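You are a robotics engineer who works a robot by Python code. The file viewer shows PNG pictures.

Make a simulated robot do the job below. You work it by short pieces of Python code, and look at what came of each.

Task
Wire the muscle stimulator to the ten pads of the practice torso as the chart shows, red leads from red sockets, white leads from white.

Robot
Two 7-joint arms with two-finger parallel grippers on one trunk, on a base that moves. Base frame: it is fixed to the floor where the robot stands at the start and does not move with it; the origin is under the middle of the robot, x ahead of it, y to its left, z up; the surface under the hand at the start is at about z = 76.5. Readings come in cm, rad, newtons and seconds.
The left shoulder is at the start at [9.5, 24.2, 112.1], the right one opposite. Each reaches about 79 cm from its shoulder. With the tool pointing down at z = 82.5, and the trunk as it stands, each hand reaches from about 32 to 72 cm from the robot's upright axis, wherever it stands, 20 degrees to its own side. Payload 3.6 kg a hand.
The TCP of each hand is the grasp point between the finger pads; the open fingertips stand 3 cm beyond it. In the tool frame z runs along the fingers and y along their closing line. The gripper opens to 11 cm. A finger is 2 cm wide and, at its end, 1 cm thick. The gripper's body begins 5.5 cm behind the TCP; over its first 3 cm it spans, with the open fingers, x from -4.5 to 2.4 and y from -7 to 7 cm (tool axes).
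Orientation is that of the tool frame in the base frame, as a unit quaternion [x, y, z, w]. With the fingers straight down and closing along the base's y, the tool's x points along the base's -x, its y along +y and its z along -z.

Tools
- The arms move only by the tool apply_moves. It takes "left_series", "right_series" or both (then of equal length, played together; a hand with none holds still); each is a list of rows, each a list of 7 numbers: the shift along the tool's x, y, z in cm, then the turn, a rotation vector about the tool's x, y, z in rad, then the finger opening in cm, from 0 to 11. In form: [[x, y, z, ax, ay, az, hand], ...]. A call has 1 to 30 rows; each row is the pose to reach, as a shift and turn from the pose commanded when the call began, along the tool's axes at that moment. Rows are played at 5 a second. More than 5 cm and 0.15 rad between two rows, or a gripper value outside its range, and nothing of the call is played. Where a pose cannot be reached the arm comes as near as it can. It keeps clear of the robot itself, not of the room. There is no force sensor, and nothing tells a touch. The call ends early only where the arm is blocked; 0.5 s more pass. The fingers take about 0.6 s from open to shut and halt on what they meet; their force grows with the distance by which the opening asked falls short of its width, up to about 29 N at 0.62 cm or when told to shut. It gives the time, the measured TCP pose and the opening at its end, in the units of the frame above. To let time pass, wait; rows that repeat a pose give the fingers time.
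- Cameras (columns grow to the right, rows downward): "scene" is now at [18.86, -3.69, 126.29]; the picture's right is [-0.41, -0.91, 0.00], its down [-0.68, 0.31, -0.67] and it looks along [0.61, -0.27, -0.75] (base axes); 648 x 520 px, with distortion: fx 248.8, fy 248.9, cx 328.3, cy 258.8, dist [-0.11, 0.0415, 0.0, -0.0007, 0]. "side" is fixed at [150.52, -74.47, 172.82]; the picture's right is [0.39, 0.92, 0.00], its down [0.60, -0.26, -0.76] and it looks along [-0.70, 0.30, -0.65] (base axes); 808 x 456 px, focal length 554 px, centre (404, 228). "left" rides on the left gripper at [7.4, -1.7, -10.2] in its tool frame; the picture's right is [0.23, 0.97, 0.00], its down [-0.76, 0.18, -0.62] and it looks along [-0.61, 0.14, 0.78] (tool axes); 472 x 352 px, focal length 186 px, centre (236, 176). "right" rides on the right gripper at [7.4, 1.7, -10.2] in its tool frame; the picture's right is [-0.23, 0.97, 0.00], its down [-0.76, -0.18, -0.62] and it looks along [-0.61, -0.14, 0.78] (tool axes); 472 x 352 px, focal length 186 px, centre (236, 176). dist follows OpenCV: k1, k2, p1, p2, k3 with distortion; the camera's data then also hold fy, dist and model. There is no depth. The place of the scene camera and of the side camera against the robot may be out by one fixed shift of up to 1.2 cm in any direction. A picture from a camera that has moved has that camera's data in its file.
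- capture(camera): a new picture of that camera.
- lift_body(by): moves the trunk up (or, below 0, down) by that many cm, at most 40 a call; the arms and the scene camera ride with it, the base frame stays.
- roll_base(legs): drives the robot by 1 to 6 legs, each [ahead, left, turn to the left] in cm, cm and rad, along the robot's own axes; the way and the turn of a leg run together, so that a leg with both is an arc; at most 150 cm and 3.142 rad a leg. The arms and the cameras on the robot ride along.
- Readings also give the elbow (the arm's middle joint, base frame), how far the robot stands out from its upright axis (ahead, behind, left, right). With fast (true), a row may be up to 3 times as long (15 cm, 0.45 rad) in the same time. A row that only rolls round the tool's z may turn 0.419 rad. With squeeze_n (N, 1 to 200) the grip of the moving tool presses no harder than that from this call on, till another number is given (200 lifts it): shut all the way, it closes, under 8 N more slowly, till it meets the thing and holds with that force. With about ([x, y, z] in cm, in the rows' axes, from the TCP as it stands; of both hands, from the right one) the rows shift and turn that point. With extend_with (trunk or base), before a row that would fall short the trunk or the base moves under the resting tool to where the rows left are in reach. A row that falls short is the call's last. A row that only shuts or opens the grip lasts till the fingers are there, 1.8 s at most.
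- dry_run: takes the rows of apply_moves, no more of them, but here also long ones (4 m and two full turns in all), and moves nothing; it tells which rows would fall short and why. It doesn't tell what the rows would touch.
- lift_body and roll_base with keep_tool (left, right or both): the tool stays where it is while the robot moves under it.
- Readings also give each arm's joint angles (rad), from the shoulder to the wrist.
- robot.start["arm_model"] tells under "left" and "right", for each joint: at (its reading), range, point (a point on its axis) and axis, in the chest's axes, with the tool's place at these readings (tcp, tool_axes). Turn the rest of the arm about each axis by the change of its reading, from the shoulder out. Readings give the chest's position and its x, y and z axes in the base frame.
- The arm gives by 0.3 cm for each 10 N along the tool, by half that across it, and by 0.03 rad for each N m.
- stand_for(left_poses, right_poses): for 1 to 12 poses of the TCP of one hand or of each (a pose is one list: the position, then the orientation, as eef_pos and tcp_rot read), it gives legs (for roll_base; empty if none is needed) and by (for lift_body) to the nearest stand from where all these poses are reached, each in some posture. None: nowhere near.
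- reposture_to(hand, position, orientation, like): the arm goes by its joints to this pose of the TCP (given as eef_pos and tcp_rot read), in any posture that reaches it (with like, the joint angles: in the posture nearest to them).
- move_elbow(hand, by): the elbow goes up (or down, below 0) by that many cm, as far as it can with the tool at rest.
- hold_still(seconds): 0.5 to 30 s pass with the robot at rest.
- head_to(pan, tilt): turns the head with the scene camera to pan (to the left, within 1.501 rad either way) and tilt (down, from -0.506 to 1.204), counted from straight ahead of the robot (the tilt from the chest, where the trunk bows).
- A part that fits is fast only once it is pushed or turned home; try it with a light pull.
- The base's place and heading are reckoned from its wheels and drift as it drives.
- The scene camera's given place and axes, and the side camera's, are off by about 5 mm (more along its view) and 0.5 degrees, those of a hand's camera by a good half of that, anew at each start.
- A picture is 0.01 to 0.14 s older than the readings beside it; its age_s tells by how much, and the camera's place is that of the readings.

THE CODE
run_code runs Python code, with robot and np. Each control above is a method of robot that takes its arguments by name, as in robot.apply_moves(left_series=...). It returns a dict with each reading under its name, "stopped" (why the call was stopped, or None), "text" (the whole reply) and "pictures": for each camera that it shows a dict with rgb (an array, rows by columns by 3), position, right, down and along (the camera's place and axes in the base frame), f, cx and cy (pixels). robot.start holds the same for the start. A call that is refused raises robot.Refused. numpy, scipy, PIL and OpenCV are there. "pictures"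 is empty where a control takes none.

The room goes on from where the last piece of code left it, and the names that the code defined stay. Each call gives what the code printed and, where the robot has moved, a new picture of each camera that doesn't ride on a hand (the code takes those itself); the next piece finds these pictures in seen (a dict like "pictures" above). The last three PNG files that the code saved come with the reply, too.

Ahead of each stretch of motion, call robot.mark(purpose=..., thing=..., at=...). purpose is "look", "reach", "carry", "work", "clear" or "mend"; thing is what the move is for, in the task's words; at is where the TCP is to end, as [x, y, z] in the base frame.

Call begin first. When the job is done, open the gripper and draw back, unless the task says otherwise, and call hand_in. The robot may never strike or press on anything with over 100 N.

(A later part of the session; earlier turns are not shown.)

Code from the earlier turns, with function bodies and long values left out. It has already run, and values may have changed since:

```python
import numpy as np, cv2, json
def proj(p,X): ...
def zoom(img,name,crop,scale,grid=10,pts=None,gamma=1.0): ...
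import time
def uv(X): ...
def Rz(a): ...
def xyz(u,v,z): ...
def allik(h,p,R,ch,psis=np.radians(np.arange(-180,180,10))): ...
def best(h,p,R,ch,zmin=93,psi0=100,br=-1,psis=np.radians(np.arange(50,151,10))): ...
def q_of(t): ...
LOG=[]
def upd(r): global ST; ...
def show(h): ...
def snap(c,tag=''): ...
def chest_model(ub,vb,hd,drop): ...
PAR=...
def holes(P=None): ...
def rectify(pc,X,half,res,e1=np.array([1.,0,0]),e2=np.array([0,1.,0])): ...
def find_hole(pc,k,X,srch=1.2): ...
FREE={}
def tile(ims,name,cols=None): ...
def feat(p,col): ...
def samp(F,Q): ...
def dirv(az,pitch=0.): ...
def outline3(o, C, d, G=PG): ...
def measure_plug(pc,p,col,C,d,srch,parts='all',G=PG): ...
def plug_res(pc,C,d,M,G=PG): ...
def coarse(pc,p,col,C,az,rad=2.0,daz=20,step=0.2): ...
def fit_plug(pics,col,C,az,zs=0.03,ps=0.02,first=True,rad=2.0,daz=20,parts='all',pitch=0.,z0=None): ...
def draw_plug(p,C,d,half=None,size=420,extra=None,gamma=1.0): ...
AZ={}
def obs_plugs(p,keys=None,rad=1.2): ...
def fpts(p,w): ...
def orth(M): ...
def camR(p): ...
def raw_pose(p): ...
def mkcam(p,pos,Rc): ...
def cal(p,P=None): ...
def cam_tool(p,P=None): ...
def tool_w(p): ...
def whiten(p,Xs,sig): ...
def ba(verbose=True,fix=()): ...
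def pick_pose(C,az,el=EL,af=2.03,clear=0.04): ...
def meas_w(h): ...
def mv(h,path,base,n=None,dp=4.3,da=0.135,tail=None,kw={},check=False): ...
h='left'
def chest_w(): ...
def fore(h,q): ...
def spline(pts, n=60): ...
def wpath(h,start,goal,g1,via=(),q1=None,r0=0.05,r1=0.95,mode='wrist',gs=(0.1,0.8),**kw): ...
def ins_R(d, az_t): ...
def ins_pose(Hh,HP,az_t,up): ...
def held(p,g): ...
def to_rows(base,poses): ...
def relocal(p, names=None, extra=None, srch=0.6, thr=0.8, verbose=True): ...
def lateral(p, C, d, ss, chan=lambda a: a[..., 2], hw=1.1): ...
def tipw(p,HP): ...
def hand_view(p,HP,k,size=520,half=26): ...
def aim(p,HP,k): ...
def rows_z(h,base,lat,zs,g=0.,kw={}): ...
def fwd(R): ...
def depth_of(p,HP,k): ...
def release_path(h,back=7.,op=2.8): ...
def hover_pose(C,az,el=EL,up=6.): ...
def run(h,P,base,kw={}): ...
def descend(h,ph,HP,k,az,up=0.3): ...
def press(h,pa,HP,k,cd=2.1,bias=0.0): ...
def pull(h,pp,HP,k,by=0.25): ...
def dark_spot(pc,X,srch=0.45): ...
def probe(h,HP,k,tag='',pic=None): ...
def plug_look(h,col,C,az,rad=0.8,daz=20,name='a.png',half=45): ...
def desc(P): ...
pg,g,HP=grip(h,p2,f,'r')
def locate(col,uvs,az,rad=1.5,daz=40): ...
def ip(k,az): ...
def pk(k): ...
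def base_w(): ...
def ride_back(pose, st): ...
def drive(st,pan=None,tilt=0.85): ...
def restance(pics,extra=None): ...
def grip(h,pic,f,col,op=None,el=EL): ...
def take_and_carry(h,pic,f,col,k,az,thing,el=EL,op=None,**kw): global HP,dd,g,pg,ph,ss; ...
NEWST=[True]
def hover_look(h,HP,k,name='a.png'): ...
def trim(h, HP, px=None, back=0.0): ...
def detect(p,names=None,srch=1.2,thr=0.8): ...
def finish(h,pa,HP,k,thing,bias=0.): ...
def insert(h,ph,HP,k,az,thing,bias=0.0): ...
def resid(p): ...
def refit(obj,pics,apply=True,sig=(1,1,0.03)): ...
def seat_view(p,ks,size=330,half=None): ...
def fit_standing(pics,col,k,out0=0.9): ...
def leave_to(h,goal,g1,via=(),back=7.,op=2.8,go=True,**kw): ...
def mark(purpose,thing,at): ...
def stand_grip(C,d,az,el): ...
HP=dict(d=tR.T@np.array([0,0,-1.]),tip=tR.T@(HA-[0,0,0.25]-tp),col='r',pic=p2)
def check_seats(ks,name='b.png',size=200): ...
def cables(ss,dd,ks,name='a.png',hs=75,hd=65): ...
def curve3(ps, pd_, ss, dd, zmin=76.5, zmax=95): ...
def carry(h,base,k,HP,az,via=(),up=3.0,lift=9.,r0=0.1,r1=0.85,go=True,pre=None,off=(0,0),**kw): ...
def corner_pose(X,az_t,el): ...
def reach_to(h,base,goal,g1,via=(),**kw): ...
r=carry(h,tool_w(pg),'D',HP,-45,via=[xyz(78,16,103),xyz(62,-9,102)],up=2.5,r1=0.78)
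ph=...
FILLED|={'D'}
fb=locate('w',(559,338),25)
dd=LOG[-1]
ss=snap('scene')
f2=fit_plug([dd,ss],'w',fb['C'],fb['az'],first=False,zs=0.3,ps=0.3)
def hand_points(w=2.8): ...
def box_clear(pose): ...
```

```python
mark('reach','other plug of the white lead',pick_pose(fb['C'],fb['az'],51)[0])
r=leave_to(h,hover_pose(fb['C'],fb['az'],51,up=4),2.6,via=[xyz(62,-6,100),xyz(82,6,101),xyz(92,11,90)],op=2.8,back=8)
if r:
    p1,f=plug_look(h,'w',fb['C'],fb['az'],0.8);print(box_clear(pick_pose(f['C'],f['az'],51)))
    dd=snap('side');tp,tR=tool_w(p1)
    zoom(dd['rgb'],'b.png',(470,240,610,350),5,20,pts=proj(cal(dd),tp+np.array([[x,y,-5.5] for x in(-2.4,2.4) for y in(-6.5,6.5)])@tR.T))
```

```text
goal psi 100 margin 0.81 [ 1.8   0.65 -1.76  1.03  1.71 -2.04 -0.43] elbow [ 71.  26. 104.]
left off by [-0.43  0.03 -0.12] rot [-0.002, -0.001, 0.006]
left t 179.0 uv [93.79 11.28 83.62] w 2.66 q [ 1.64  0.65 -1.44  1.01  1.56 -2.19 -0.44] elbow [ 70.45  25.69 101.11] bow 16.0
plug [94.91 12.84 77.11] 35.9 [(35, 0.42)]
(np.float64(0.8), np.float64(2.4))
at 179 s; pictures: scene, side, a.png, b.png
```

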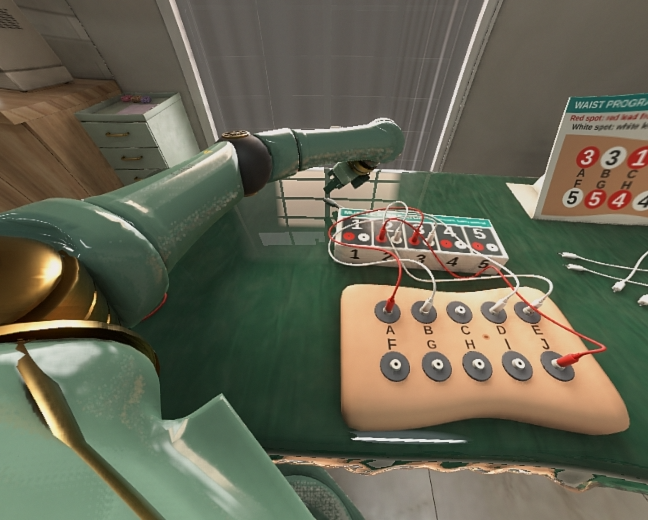

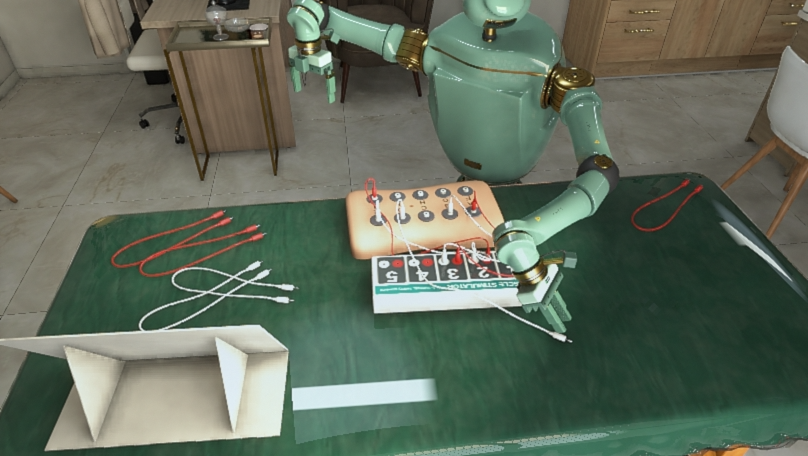

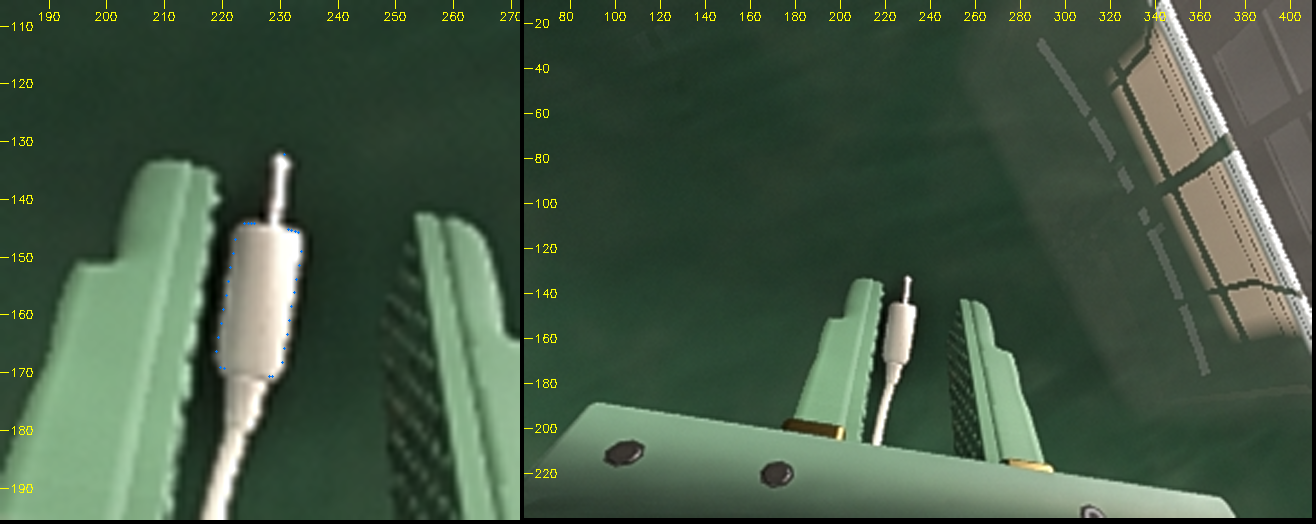

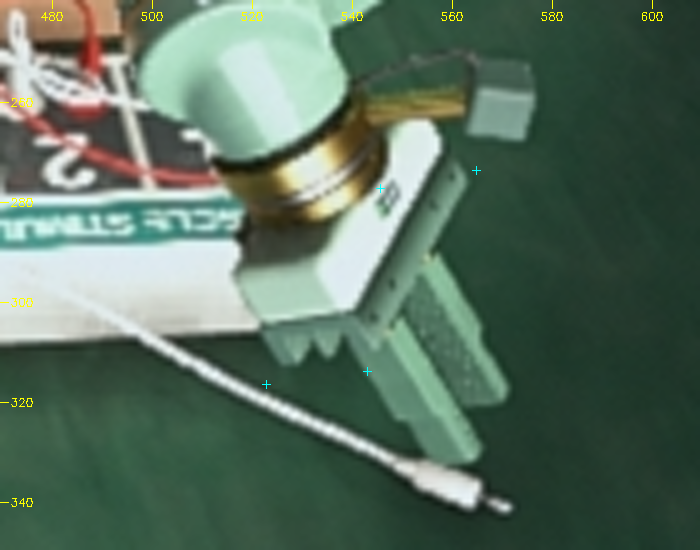

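```python
take_and_carry(h,p1,f,'w','w1',-80,'white lead to the white socket of channel 1',el=51,via=[xyz(85,14,96)],up=2.5,r0=0.16,r1=0.8,lift=10)
```

```text
w 1.04 tool-cmd [-0.2  -0.01  0.05] C [-0.03  0.04  3.09] d [0.776, 0.024, 0.63] tip [2.06 0.1  4.79] [(30, 0.43)] moved [-0.09  0.07 -0.01]
goal psi 90 margin 0.35 [ 1.16  1.45 -1.01  2.16  1.61 -0.72  0.2 ] elbow [ 64.  50. 104.]
left t 184.4 uv [73.81  7.09 89.46] w 1.03 q [ 1.31  1.46 -1.16  2.17  1.61 -0.71  0.22] elbow [ 64.08  49.51 103.71] bow 16.1
relocal left 2 fix [0.011, -0.008, -0.021, 0.0, -0.0, 0.0] rms 0.2
hole-tip: ahead -0.17 left 0.14 down 2.45 axis tilt deg [ 0.2 -0.1]
side offs [ 0.02 -0.09 -0.06  0.09  0.13] widths [0.85 0.61 0.58 1.   1.11]
at 184 s; pictures: scene, side, a.png
```

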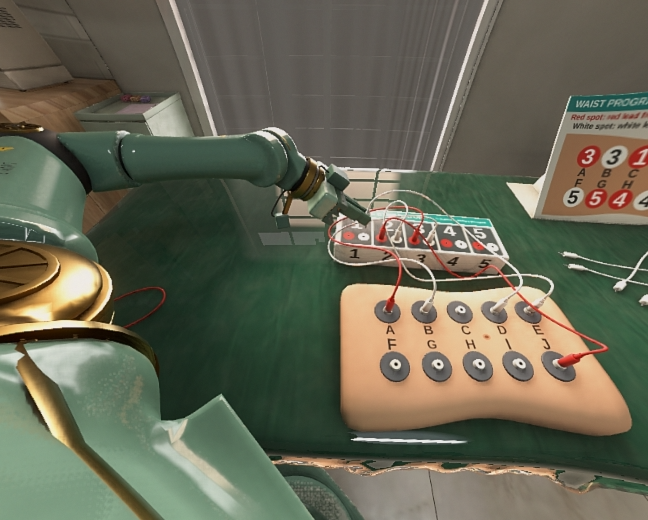

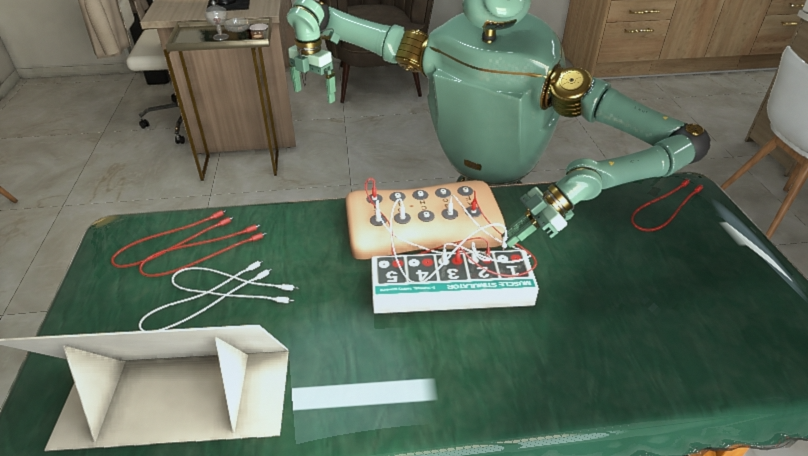

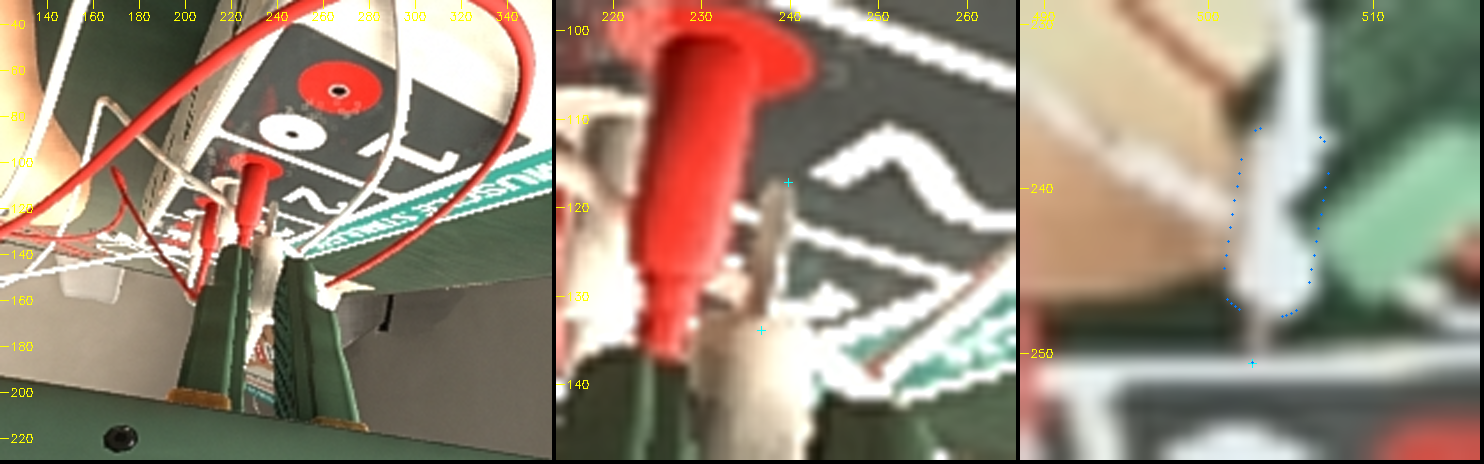

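```python
trim(h,HP,(238.6,116.8),0.02)
res_=insert(h,ph,HP,'w1',-80,'white plug into the white socket of channel 1')
```

```text
trim [ 0.   -0.09 -0.01]
above  t 185.4 depth -0.31 cmd-depth -0.31 ahead 0.04 left -0.07 tilt 0.15 -0.12 ['r1', 'w1'] [ 0.1  -0.23]
press  t 187.0 depth 1.45 cmd-depth 2.07 ahead -0.03 left 0.08 tilt 0.74 -0.05 ['r1'] 
pull   t 187.7 depth 1.46 cmd-depth 1.24 ahead 0.00 left 0.08 tilt -0.12 -0.21 ['r1']
at 188 s; pictures: scene, side, a.png
```

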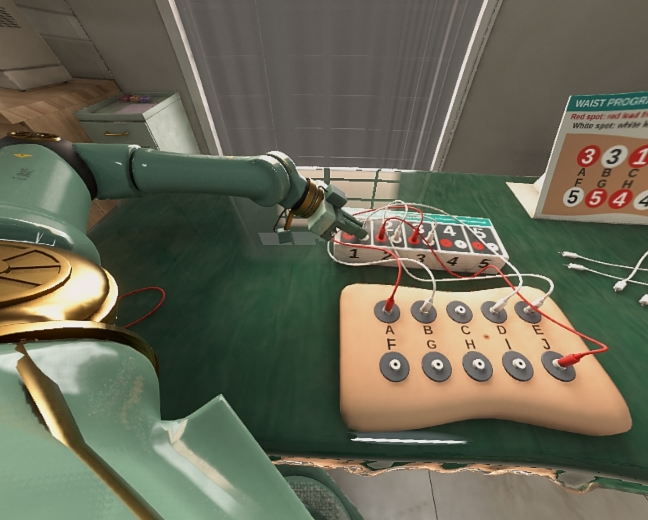

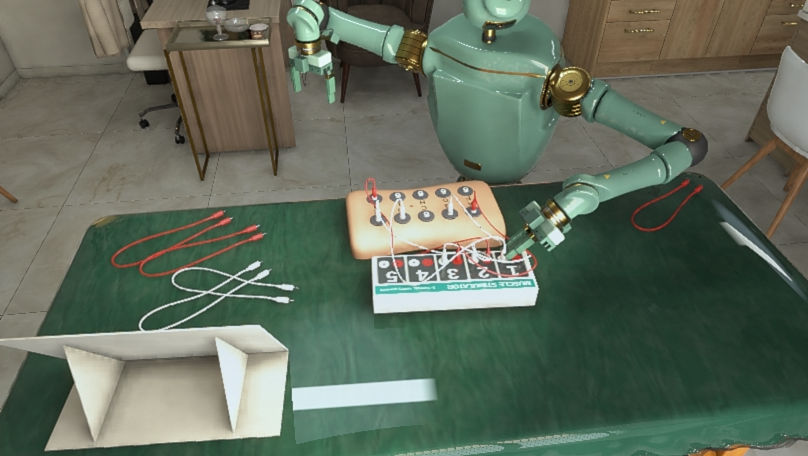

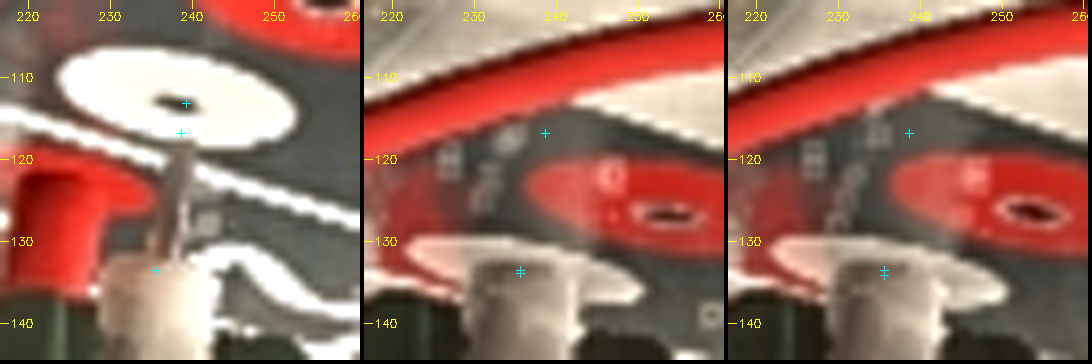

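```python
FILLED|={'w1'}
ST4=(7,9,-12)
goal=ride_back(hover_pose(FREE['RL1a'],AZ['RL1a'],up=7),ST4);print(uv(goal[0]))
mark('reach','red lead',pk('RL1a')[0])
r=leave_to(h,goal,2.8,via=[xyz(74,25,95)],op=2.2,back=8)
if r:
    drive(ST4,pan=0.2);NEWST[0]=True;p1,f=plug_look(h,'r',FREE['RL1a'],AZ['RL1a'],1.0);check_seats(['A','B','D','E','J','w1','r2','w2','r3','w3'],size=145)
```

```text
[77.2  52.83 86.37]
goal psi 120 margin 0.66 [ 0.67  1.87 -0.89  1.85  2.   -2.16  0.18] elbow [ 59.  54. 113.]
left off by [-0.23 -0.25 -0.26] rot [-0.004, 0.002, 0.0]
stance 4 [0.228, -0.037, 0.002] n [10] rms 0.25 base [7.08 8.99] -11.7
left t 195.6 uv [45.46 67.86 86.52] w 2.75 q [ 0.88  1.82 -1.02  1.84  2.02 -2.29  0.23] elbow [ 27.83  60.44 111.69] bow 16.0
plug [44.75 69.28 77.1 ] 110.4 [(35, 0.26)]
torso (array([-0.03, -0.02]), np.float64(-0.18), 5, 0.31) stim (array([ 0.04, -0.01]), np.float64(-0.17), 5, 0.37)
at 196 s; pictures: scene, side, a.png, b.png
```

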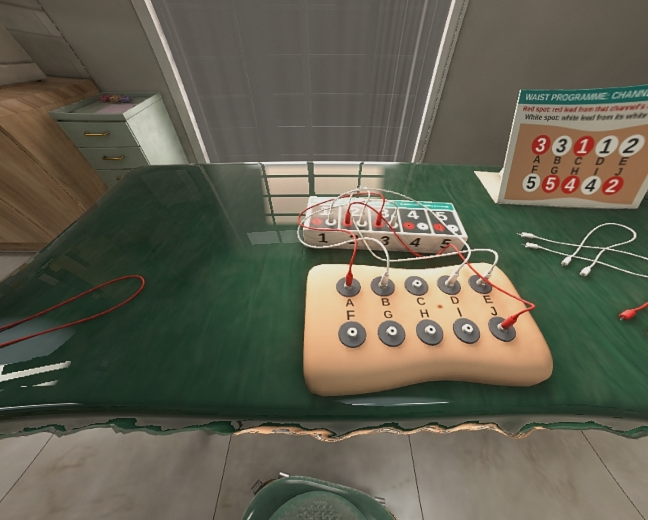

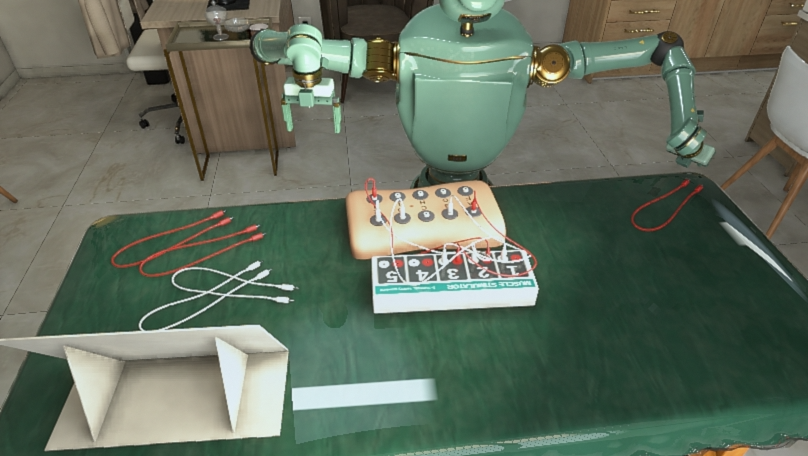

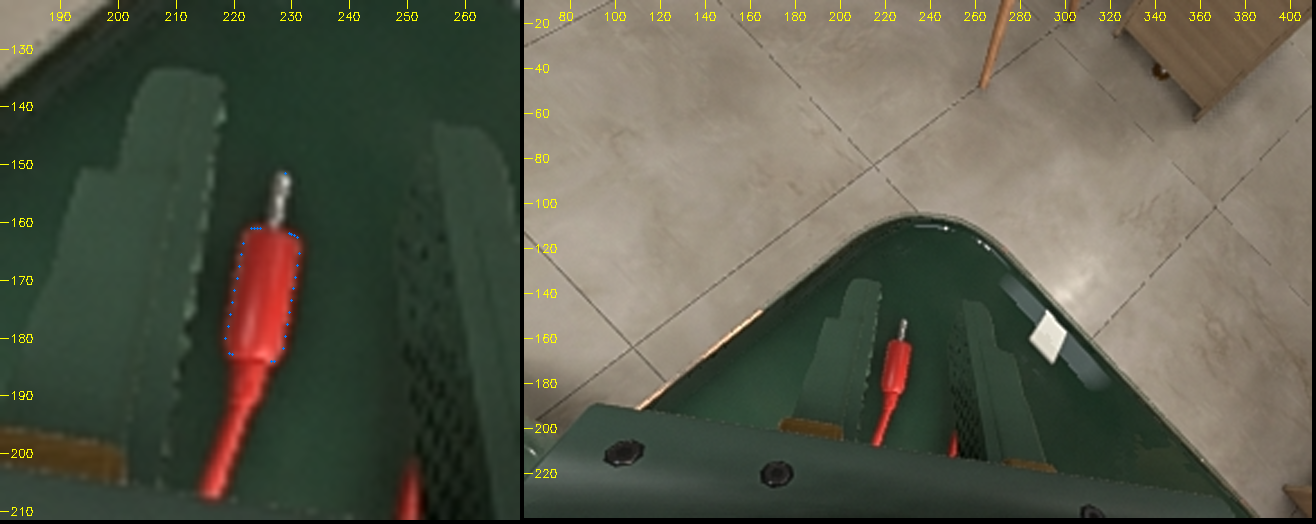

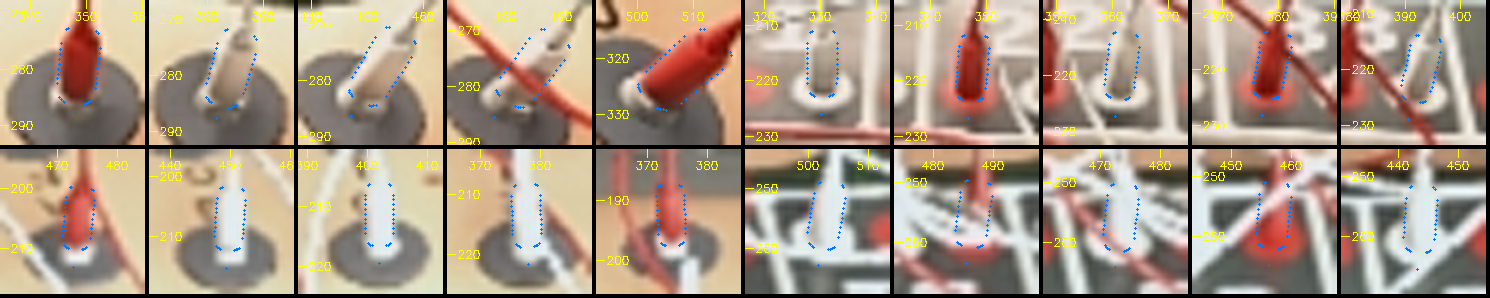

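```python
take_and_carry(h,p1,f,'r','r1',-70,'red lead to the red socket of channel 1',via=[xyz(62,40,95)],up=2.5,r1=0.85)
```

```text
w 1.05 tool-cmd [ 0.1  -0.03  0.03] C [-0.17  0.03  3.08] d [0.671, 0.017, 0.742] tip [1.64 0.07 5.08] [(26, 0.42)] moved [ 0.04  0.11 -0.  ]
goal psi 100 margin 0.73 [ 1.96  0.77 -1.81  1.55  2.13 -0.82 -0.17] elbow [ 51.  44. 108.]
left t 202.8 uv [73.87 10.59 89.37] w 1.05 q [ 1.11  0.37 -0.36  1.56  1.67 -1.92  0.15] elbow [48.79 35.31 88.16] bow 16.1
stance 4 [0.249, -0.106, 0.002] n [1] rms 0.06 base [7.13 8.93] -11.7
relocal left 1 fix [0.0, -0.0, 0.001, -0.0, -0.0, 0.0] rms 0.0
hole-tip: ahead 0.12 left 0.09 down 2.27 axis tilt deg [-0.2 -0.1]
side offs [ 0.1  -0.15 -0.09 -0.02  0.06] widths [1.33 0.88 0.92 1.12 1.19]
at 203 s; pictures: scene, side, a.png
```

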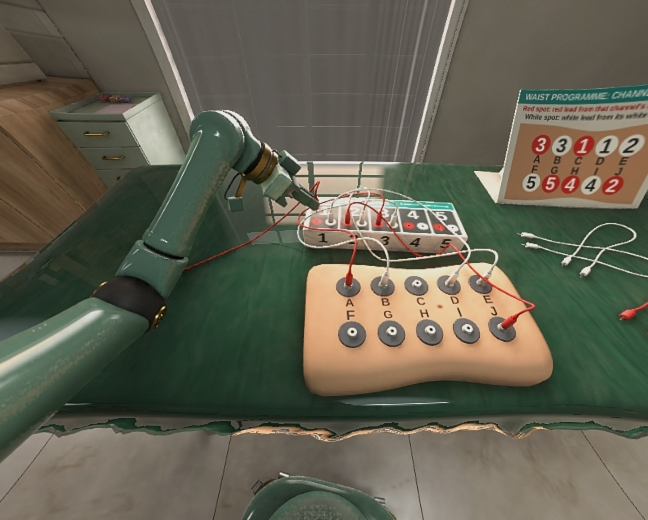

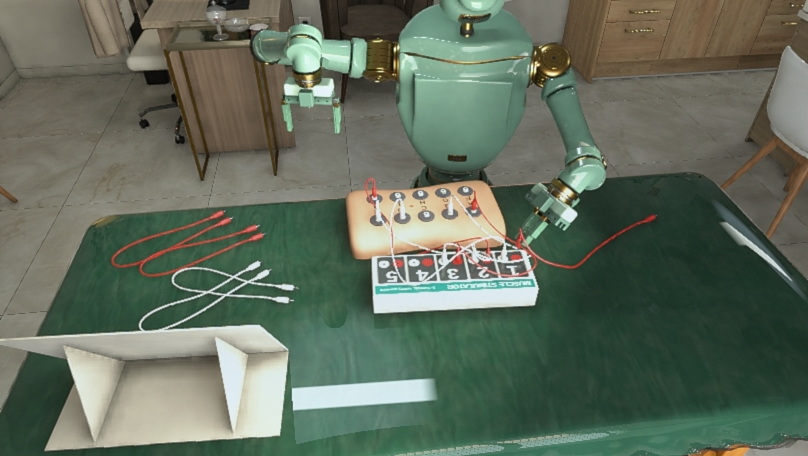

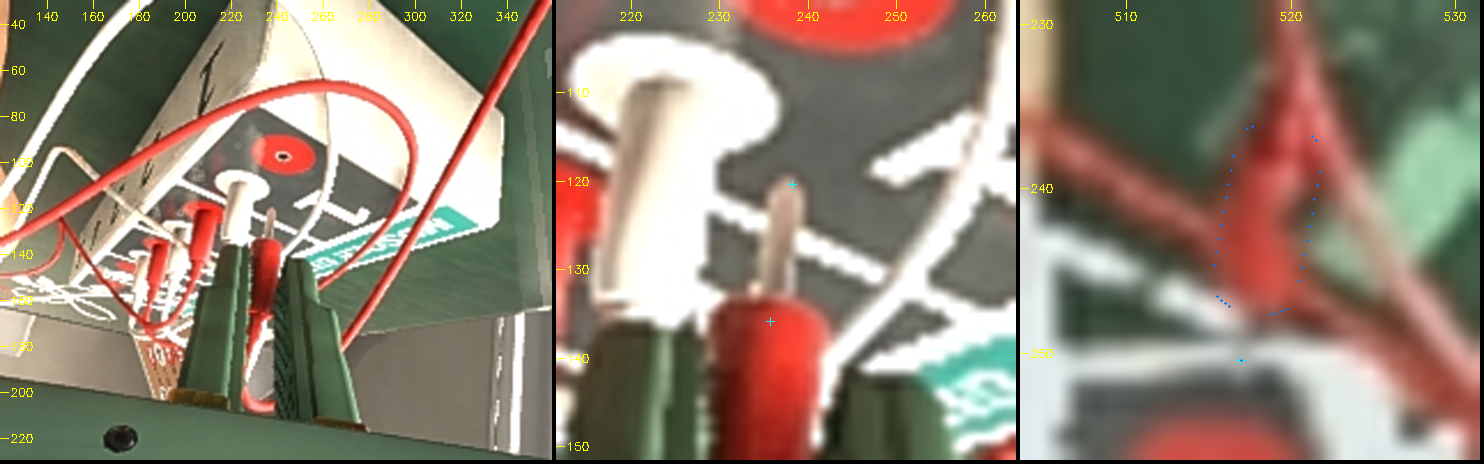

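```python
upd(robot.move_elbow(hand='left',by=16));show(h)
ph=snap(h,'hov r1');relocal(ph);aim(ph,HP,'r1')
trim(h,HP,(237.6,119.8))
res_=insert(h,ph,HP,'r1',-70,'red plug into the red socket of channel 1')
```

```text
left t 204.7 uv [73.95 10.39 89.42] w 1.05 q [ 1.74  0.78 -1.48  1.55  1.98 -1.02 -0.06] elbow [ 50.96  44.34 103.75] bow 16.0
relocal left 1 fix [0.056, 0.014, -0.009, 0.0, -0.0, 0.001] rms 0.07
hole-tip: ahead 0.01 left -0.01 down 2.22 axis tilt deg [-0.2 -0.1]
trim [ 0.03 -0.05  0.02]
above  t 205.9 depth -0.25 cmd-depth -0.29 ahead -0.11 left 0.07 tilt -0.24 -0.04 ['r1'] [ 0.06 -0.02]
no holes in 155
press  t 207.6 depth 1.47 cmd-depth 2.06 ahead 0.02 left 0.09 tilt 0.81 0.36 [] 
no holes in 156
pull   t 208.7 depth 1.49 cmd-depth 1.25 ahead -0.00 left 0.08 tilt -0.09 0.06 []
at 209 s; pictures: scene, side, a.png
```

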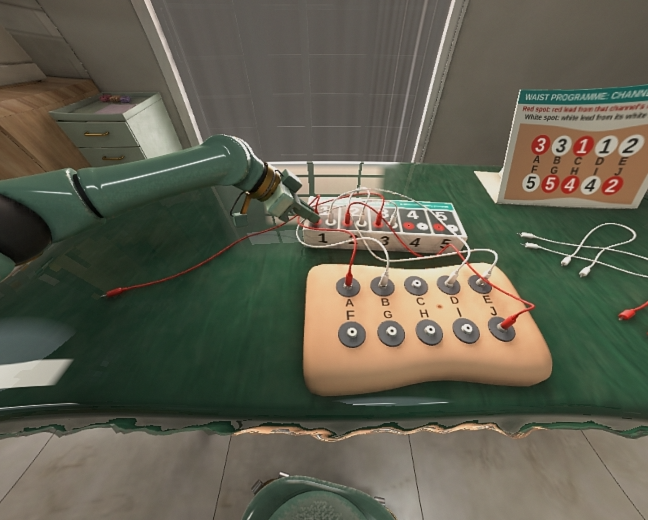

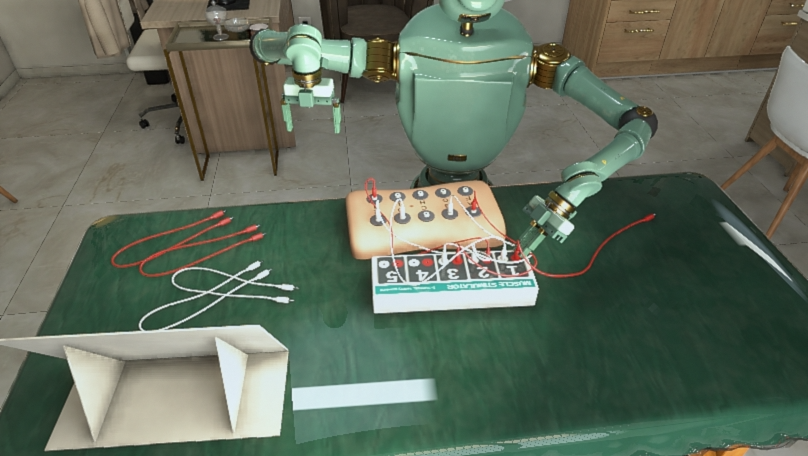

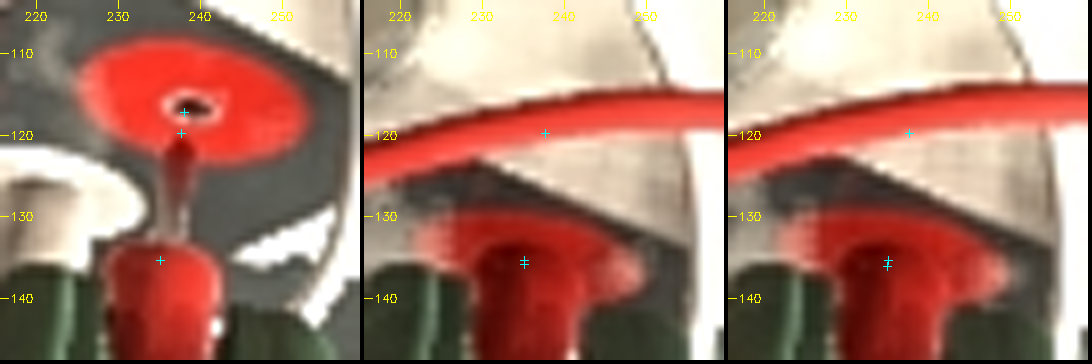

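```python
FILLED|={'r1'}
fb=locate('r',(650,217),112)
print('grasp posture',best(h,*pick_pose(fb['C'],fb['az']),chest_w()))
mark('reach','other plug of the red lead',pick_pose(fb['C'],fb['az'])[0])
r=leave_to(h,hover_pose(fb['C'],fb['az'],up=5),2.8,via=[xyz(66,30,96)],op=2.2,back=8)
if r:
    p1,f=plug_look(h,'r',fb['C'],fb['az'],0.8)
    for az in(-10,-20,-30,-45): print(az,best(h,*ip('C',az),chest_w()))
```

```text
side plug [58.51 51.24 77.1 ] 102.4 [(33, 0.16)]
grasp posture (110, np.float64(0.41474019256457906), array([ 1.86,  1.09, -2.05,  1.63,  2.23, -2.45,  0.63]), array([ 57.84,  38.01, 105.02]))
goal psi 130 margin 0.34 [-0.75  2.22  0.47  1.69  2.3  -2.1   0.41] elbow [ 46.  50. 114.]
left t 213.6 uv [59.18 49.59 84.39] w 2.82 q [ 2.15  1.1  -2.25  1.71  2.4  -2.52  0.68] elbow [ 44.65  52.75 108.86] bow 16.2
plug [58.71 51.14 77.11] 99.4 [(35, 0.27)]
-10 (100, np.float64(0.319473442873703), array([ 1.9 , -0.08, -1.77,  1.78,  1.53, -1.97,  2.59]), array([ 55.8 ,   3.35, 106.82]))
-20 (90, np.float64(0.42199428503265685), array([ 1.77,  0.02, -1.67,  1.87,  1.38, -1.96,  2.36]), array([ 57.49,   6.01, 103.11]))
-30 (100, np.float64(0.4846190933010935), array([ 1.91,  0.08, -1.79,  1.93,  1.3 , -1.65,  2.18]), array([ 58.58,   7.71, 107.04]))
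-45 (100, np.float64(0.5308825982048826), array([ 1.91,  0.2 , -1.8 ,  1.98,  1.18, -1.37,  1.82]), array([ 60.13,  11.15, 107.11]))
at 214 s; pictures: scene, side, a.png
```

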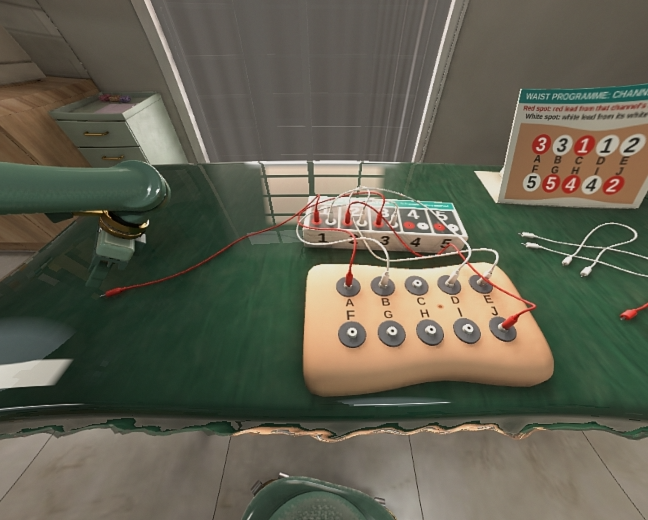

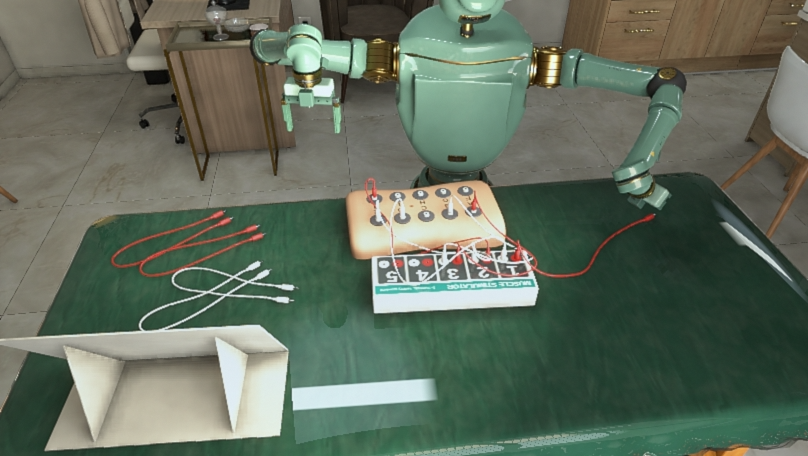

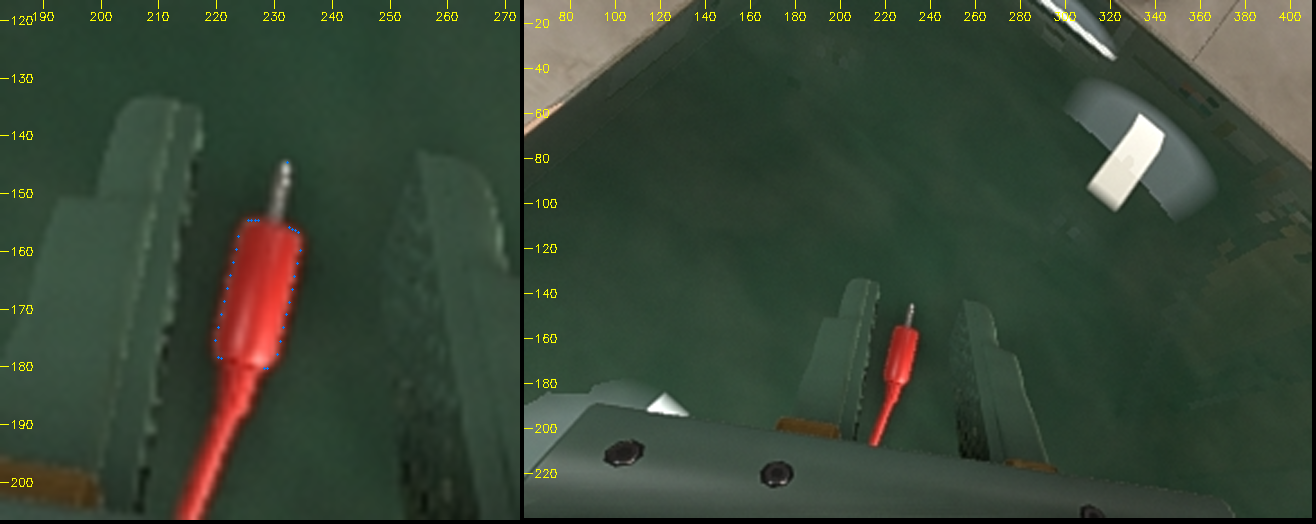

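```python
take_and_carry(h,p1,f,'r','C',-25,'red lead to pad C',via=[xyz(67,24,99),xyz(64,-4,100)],pre=[(1,0,6)],up=2.5,r1=0.8)
```

```text
w 1.07 tool-cmd [-0.17 -0.1  -0.03] C [-0.2   0.02  2.96] d [0.665, 0.042, 0.746] tip [1.59 0.14 4.97] [(25, 0.35)] moved [-0.17 -0.05 -0.01]
goal psi 100 margin 0.47 [ 1.97  0.06 -1.71  1.92  1.46 -1.78  2.26] elbow [ 54.  23. 109.]
left off by [-0.07 -0.06 -0.5 ] rot [0.006, 0.0, -0.006]
left t 220.6 uv [54.62 -9.22 91.09] w 1.06 q [ 2.1   0.04 -1.8   1.93  1.48 -1.65  2.29] elbow [ 53.08  22.1  112.86] bow 16.2
relocal left 2 fix [-0.014, 0.01, -0.046, 0.001, 0.001, 0.0] rms 0.04
hole-tip: ahead -0.05 left -0.09 down 2.94 axis tilt deg [ 0.2 -0.3]
side offs [-0.1  -0.15 -0.16 -0.16 -0.14] widths [1.22 1.21 1.17 1.09 1.06]
at 221 s; pictures: scene, side, a.png
```

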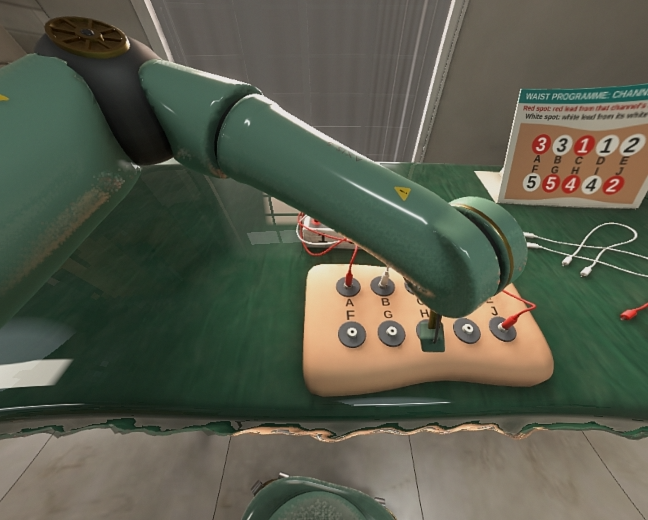

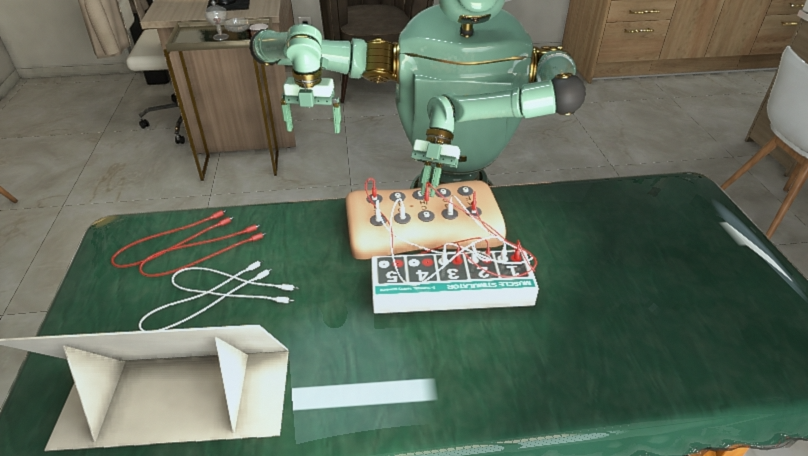

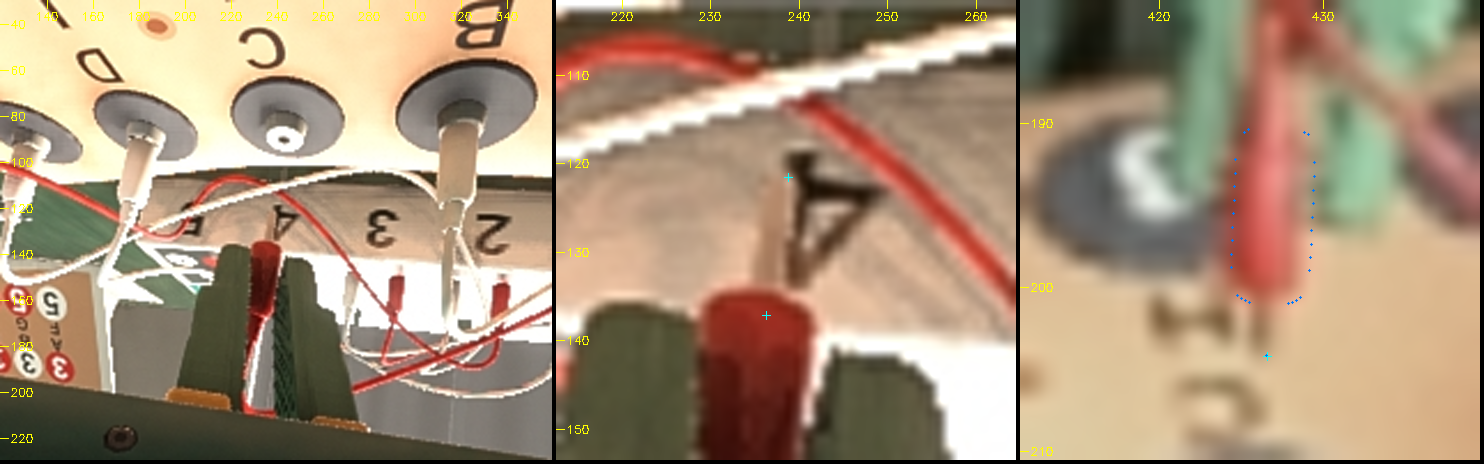

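```python
trim(h,HP,(237.5,121.5))
res_=insert(h,ph,HP,'C',-25,'red plug into pad C')
```

```text
trim [-0.02 -0.1   0.  ]
above  t 221.7 depth -0.27 cmd-depth -0.30 ahead -0.05 left -0.08 tilt -0.01 0.18 ['C', 'I', 'w5'] [ 0.01 -0.11]
press  t 223.4 depth 1.41 cmd-depth 2.06 ahead -0.04 left 0.06 tilt 1.02 -0.05 ['G', 'H', 'I'] 
pull   t 224.0 depth 1.41 cmd-depth 1.19 ahead -0.02 left 0.04 tilt 0.19 0.04 ['G', 'H', 'I', 'w5']
at 224 s; pictures: scene, side, a.png
```

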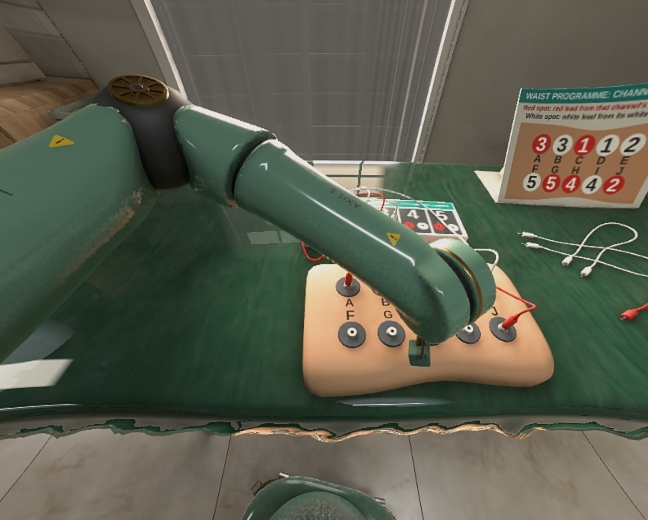

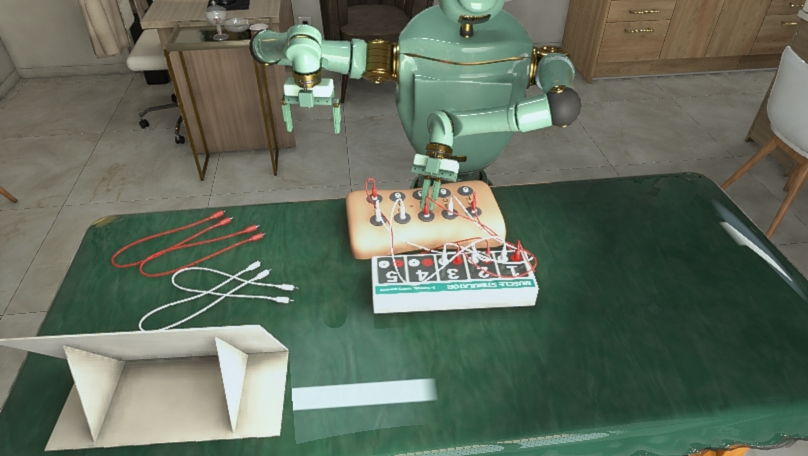

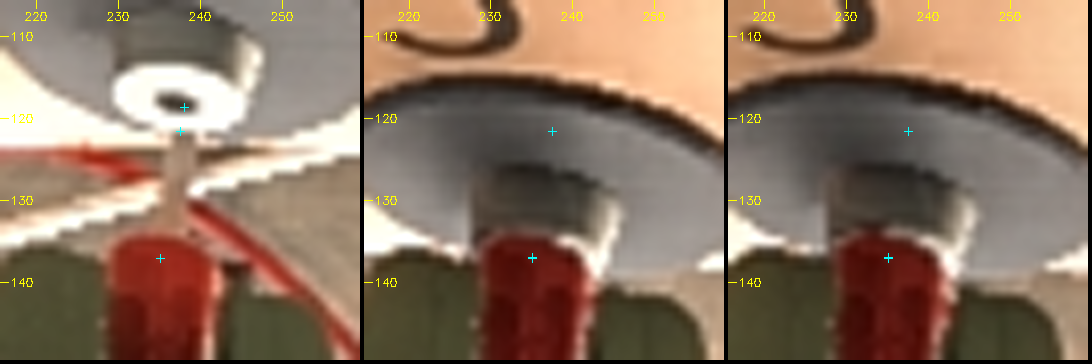

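```python
FILLED|={'C'}
HW=holes();RK=['RR1a','RR1b','RR2a','RR2b','WR1a','WR1b','WR2a','WR2b']
print({k:(uv(FREE[k])[:2].round(1).tolist(),round(AZ[k]+15.8)) for k in RK})
def summ2(h,pose,ch,zmin=95):
    s=[t for t in allik(h,*pose,ch,np.radians(np.arange(50,141,15))) if t[3][2]>zmin and t[2][2]<0.6 and t[1]>0.1];txt=''
    for sg in(-1,1):
        ss_=sorted({t[0]:t for t in s if t[2][5]*sg>0}.values(),key=lambda t:t[0])
        if ss_: txt+=' br%+d:'%sg+' '.join('%d(%.1f,%.1f,%.1f)'%(t[0],*t[2][4:]) for t in ss_[::2])+' q2 %.1f q4 %.2f|'%(ss_[0][2][1],ss_[0][2][3])
    return txt
for st in[(8,-22,0,6),(8,-25,10,6)]:
    ch=chest_model(*st);print(st)
    for k in('RR1a','RR2b','WR1a','WR1b','WR2a','WR2b'): print(' ',k,summ2('right',pk(k),ch))
    for k,az in(('r4',60),('w5',50),('I',10),('H',20),('G',20),('F',25)): print(' ',k,az,summ2('right',ip(k,az),ch))
```

```text
{'RR1a': ([42.5, -65.2], 128), 'RR1b': ([45.8, -63.0], 128), 'RR2a': ([49.8, -55.8], 119), 'RR2b': ([53.3, -54.0], 120), 'WR1a': ([64.1, -53.9], 126), 'WR1b': ([67.4, -51.6], 129), 'WR2a': ([72.6, -45.6], 77), 'WR2b': ([76.4, -46.6], 77)}
(8, -22, 0, 6)
  RR1a 
  RR2b  br+1:80(-1.8,2.1,-2.5) 110(-1.2,1.7,-2.6) 140(-0.7,1.5,-2.8) q2 1.1 q4 1.45|
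  WR1a  br-1:140(-2.6,-2.2,1.5) q2 0.5 q4 0.56|
  WR1b 
  WR2a  br-1:80(2.4,-1.3,2.2) q2 0.8 q4 1.17| br+1:80(-1.4,1.3,-1.7) 110(-0.8,1.0,-1.8) q2 0.8 q4 1.17|
  WR2b  br-1:80(2.6,-1.4,2.1) q2 0.7 q4 0.85| br+1:80(-1.4,1.4,-1.8) 110(-0.8,1.2,-2.0) q2 0.7 q4 0.85|
  r4 60  br-1:65(1.5,-1.2,0.3) 95(1.7,-0.8,0.3) 125(2.1,-0.4,0.1) q2 0.2 q4 1.32| br+1:65(-2.3,1.2,2.8) q2 0.2 q4 1.32|
  w5 50  br-1:80(1.4,-1.1,0.6) 110(1.5,-0.6,0.6) q2 0.5 q4 1.63| br+1:110(-1.9,0.6,-2.8) q2 0.5 q4 1.63|
  I 10  br+1:80(2.7,2.7,-2.3) 140(-2.5,1.5,-1.0) q2 -0.0 q4 2.27|
  H 20  br-1:80(1.5,-2.4,2.6) 110(1.5,-1.8,2.7) q2 -0.1 q4 2.13| br+1:125(-2.6,1.6,-1.4) q2 -0.3 q4 2.13|
  G 20  br-1:80(1.5,-2.3,2.5) q2 -0.3 q4 1.90|
  F 25 
(8, -25, 10, 6)
  RR1a 
  RR2b  br-1:80(2.7,-2.0,2.1) q2 1.2 q4 1.64| br+1:80(-1.8,2.0,-2.4) 110(-1.2,1.6,-2.5) 140(-0.7,1.4,-2.7) q2 1.2 q4 1.64|
  WR1a  br+1:80(-2.0,2.3,-2.9) 110(-1.3,2.0,-2.8) q2 1.0 q4 1.00|
  WR1b 
  WR2a  br-1:80(2.4,-1.2,2.3) 140(-2.7,-0.8,1.4) q2 1.1 q4 1.41| br+1:80(-1.5,1.2,-1.5) 110(-0.8,0.9,-1.7) 140(-0.0,0.8,-2.2) q2 1.1 q4 1.41|
  WR2b  br-1:80(2.4,-1.3,2.2) 140(-2.7,-1.0,1.5) q2 1.0 q4 1.17| br+1:80(-1.4,1.3,-1.7) 110(-0.8,1.0,-1.8) 140(-0.1,1.0,-2.2) q2 1.0 q4 1.17|
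  r4 60  br-1:80(1.5,-1.0,0.5) 110(1.6,-0.6,0.5) 140(2.0,-0.2,0.3) q2 0.4 q4 1.51| br+1:125(-1.6,0.4,-2.8) q2 0.3 q4 1.51|
  w5 50  br-1:80(1.4,-1.1,0.8) 110(1.3,-0.7,0.9) q2 0.7 q4 1.80| br+1:95(-2.3,0.9,-2.8) 125(-2.1,0.4,-2.3) q2 0.7 q4 1.80|
  I 10  br+1:125(-2.6,1.8,-1.2) q2 -0.1 q4 2.31|
  H 20  br-1:80(1.7,-2.5,2.9) 110(1.6,-2.0,2.8) 140(1.5,-1.4,2.9) q2 -0.1 q4 2.17| br+1:125(-2.6,1.7,-1.3) q2 -0.2 q4 2.17|
  G 20  br-1:80(1.6,-2.4,2.7) 110(1.6,-1.9,2.7) q2 -0.2 q4 1.93|
  F 25
at 224 s; pictures: none, as the robot has not moved
```

```python
PS=np.radians([70,85,100,115,130])
def qb(pose,ch,br=-1): return q_of(best('right',*pose,ch,psis=PS,br=br))
t0=time.time();TAB=[]
for ub in(2,7,12):
  for vb in(-10,-18,-26,-34,-42):
    for hd in(0,15,30,45):
        ch=chest_model(ub,vb,hd,6)
        a=[max(qb(pk(k+s),ch) for s in'ab') for k in('RR1','RR2','WR1','WR2')]
        b=[max(qb(ip(k,az),ch) for az in(50,70)) for k in('r4','w5')]
        c=[max(qb(ip(k,az),ch) for az in(30,50)) for k in'IHGF']
        d=[qb(pick_pose(xyz(u,v,77.1),az-15.8),ch) for u,v,az in((53,-54,-125),(70,-52,-90))]
        TAB.append(((ub,vb,hd),np.array(a+b+c+d)))
print(time.time()-t0)
for st,v in TAB:
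    if (v>0.15).sum()>=9 or (v[:3]>0.25).sum()>=2: print(st,v)
```

```text
9.481566190719604
(2, -34, 15) [0.08 0.21 0.08 0.5  0.59 0.6  0.39 0.53 0.35 0.16 0.16 0.51]
(2, -34, 30) [0.04 0.18 0.05 0.59 0.6  0.6  0.13 0.35 0.51 0.52 0.26 0.44]
(2, -42, 30) [0.17 0.32 0.16 0.55 0.6  0.6  0.42 0.55 0.47 0.29 0.15 0.48]
(2, -42, 45) [0.1  0.23 0.1  0.51 0.6  0.6  0.15 0.29 0.5  0.6  0.32 0.37]
(7, -34, 15) [0.13 0.27 0.13 0.6  0.6  0.6  0.31 0.44 0.28 0.1  0.19 0.47]
(7, -34, 30) [0.09 0.22 0.07 0.6  0.6  0.6  0.04 0.18 0.41 0.43 0.33 0.38]
(7, -42, 0) [ 0.27  0.38  0.2   0.54 -1.    0.26  0.11 -1.   -1.   -1.   -1.   -1.  ]
(7, -42, 15) [ 0.27  0.42  0.24  0.57  0.38  0.6   0.4   0.23  0.05 -1.    0.08  0.46]
(7, -42, 30) [0.23 0.36 0.19 0.6  0.6  0.6  0.25 0.48 0.39 0.22 0.19 0.44]
(7, -42, 45) [ 0.11  0.24  0.12  0.38  0.6   0.56 -1.    0.21  0.45  0.58  0.38  0.28]
(12, -26, 0) [0.05 0.19 0.06 0.6  0.54 0.6  0.17 0.3  0.17 0.   0.24 0.47]
(12, -34, 15) [0.19 0.33 0.15 0.59 0.6  0.6  0.15 0.37 0.18 0.02 0.24 0.44]
(12, -34, 30) [ 0.16  0.26  0.11  0.6   0.6   0.46 -1.    0.14  0.38  0.32  0.31  0.32]
(12, -42, 0) [ 0.33  0.47  0.27  0.53 -1.    0.36  0.05 -1.   -1.   -1.    0.01  0.19]
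(12, -42, 15) [ 0.31  0.41  0.26  0.58  0.48  0.6   0.33  0.14 -1.   -1.    0.12  0.42]
(12, -42, 30) [0.28 0.3  0.23 0.6  0.6  0.6  0.21 0.45 0.28 0.13 0.25 0.4 ]
(12, -42, 45) [0.07 0.24 0.18 0.42 0.6  0.37 0.11 0.19 0.44 0.47 0.21 0.35]
at 224 s; pictures: none, as the robot has not moved
```

```python
import inspect
show('left');show('right')
dd=snap('side');ss=snap('scene')
from PIL import Image
Image.fromarray(dd['rgb']).resize((1616,912),Image.LANCZOS).save('a.png')
Image.fromarray(ss['rgb']).resize((1296,1040),Image.LANCZOS).save('b.png')
```

```text
left t 224.0 uv [54.65 -9.12 86.72] w 1.06 q [ 2.01  0.03 -1.87  1.92  1.36 -1.63  2.32] elbow [ 53.5   21.89 110.02] bow 16.2
right t 224.0 uv [ 41.06 -36.8  103.63] w 11.0 q [ 2.57  1.3  -1.83  1.99  2.86 -2.43  1.66] elbow [ 16.28 -47.93 112.72] bow 16.2
at 224 s; pictures: a.png, b.png
```

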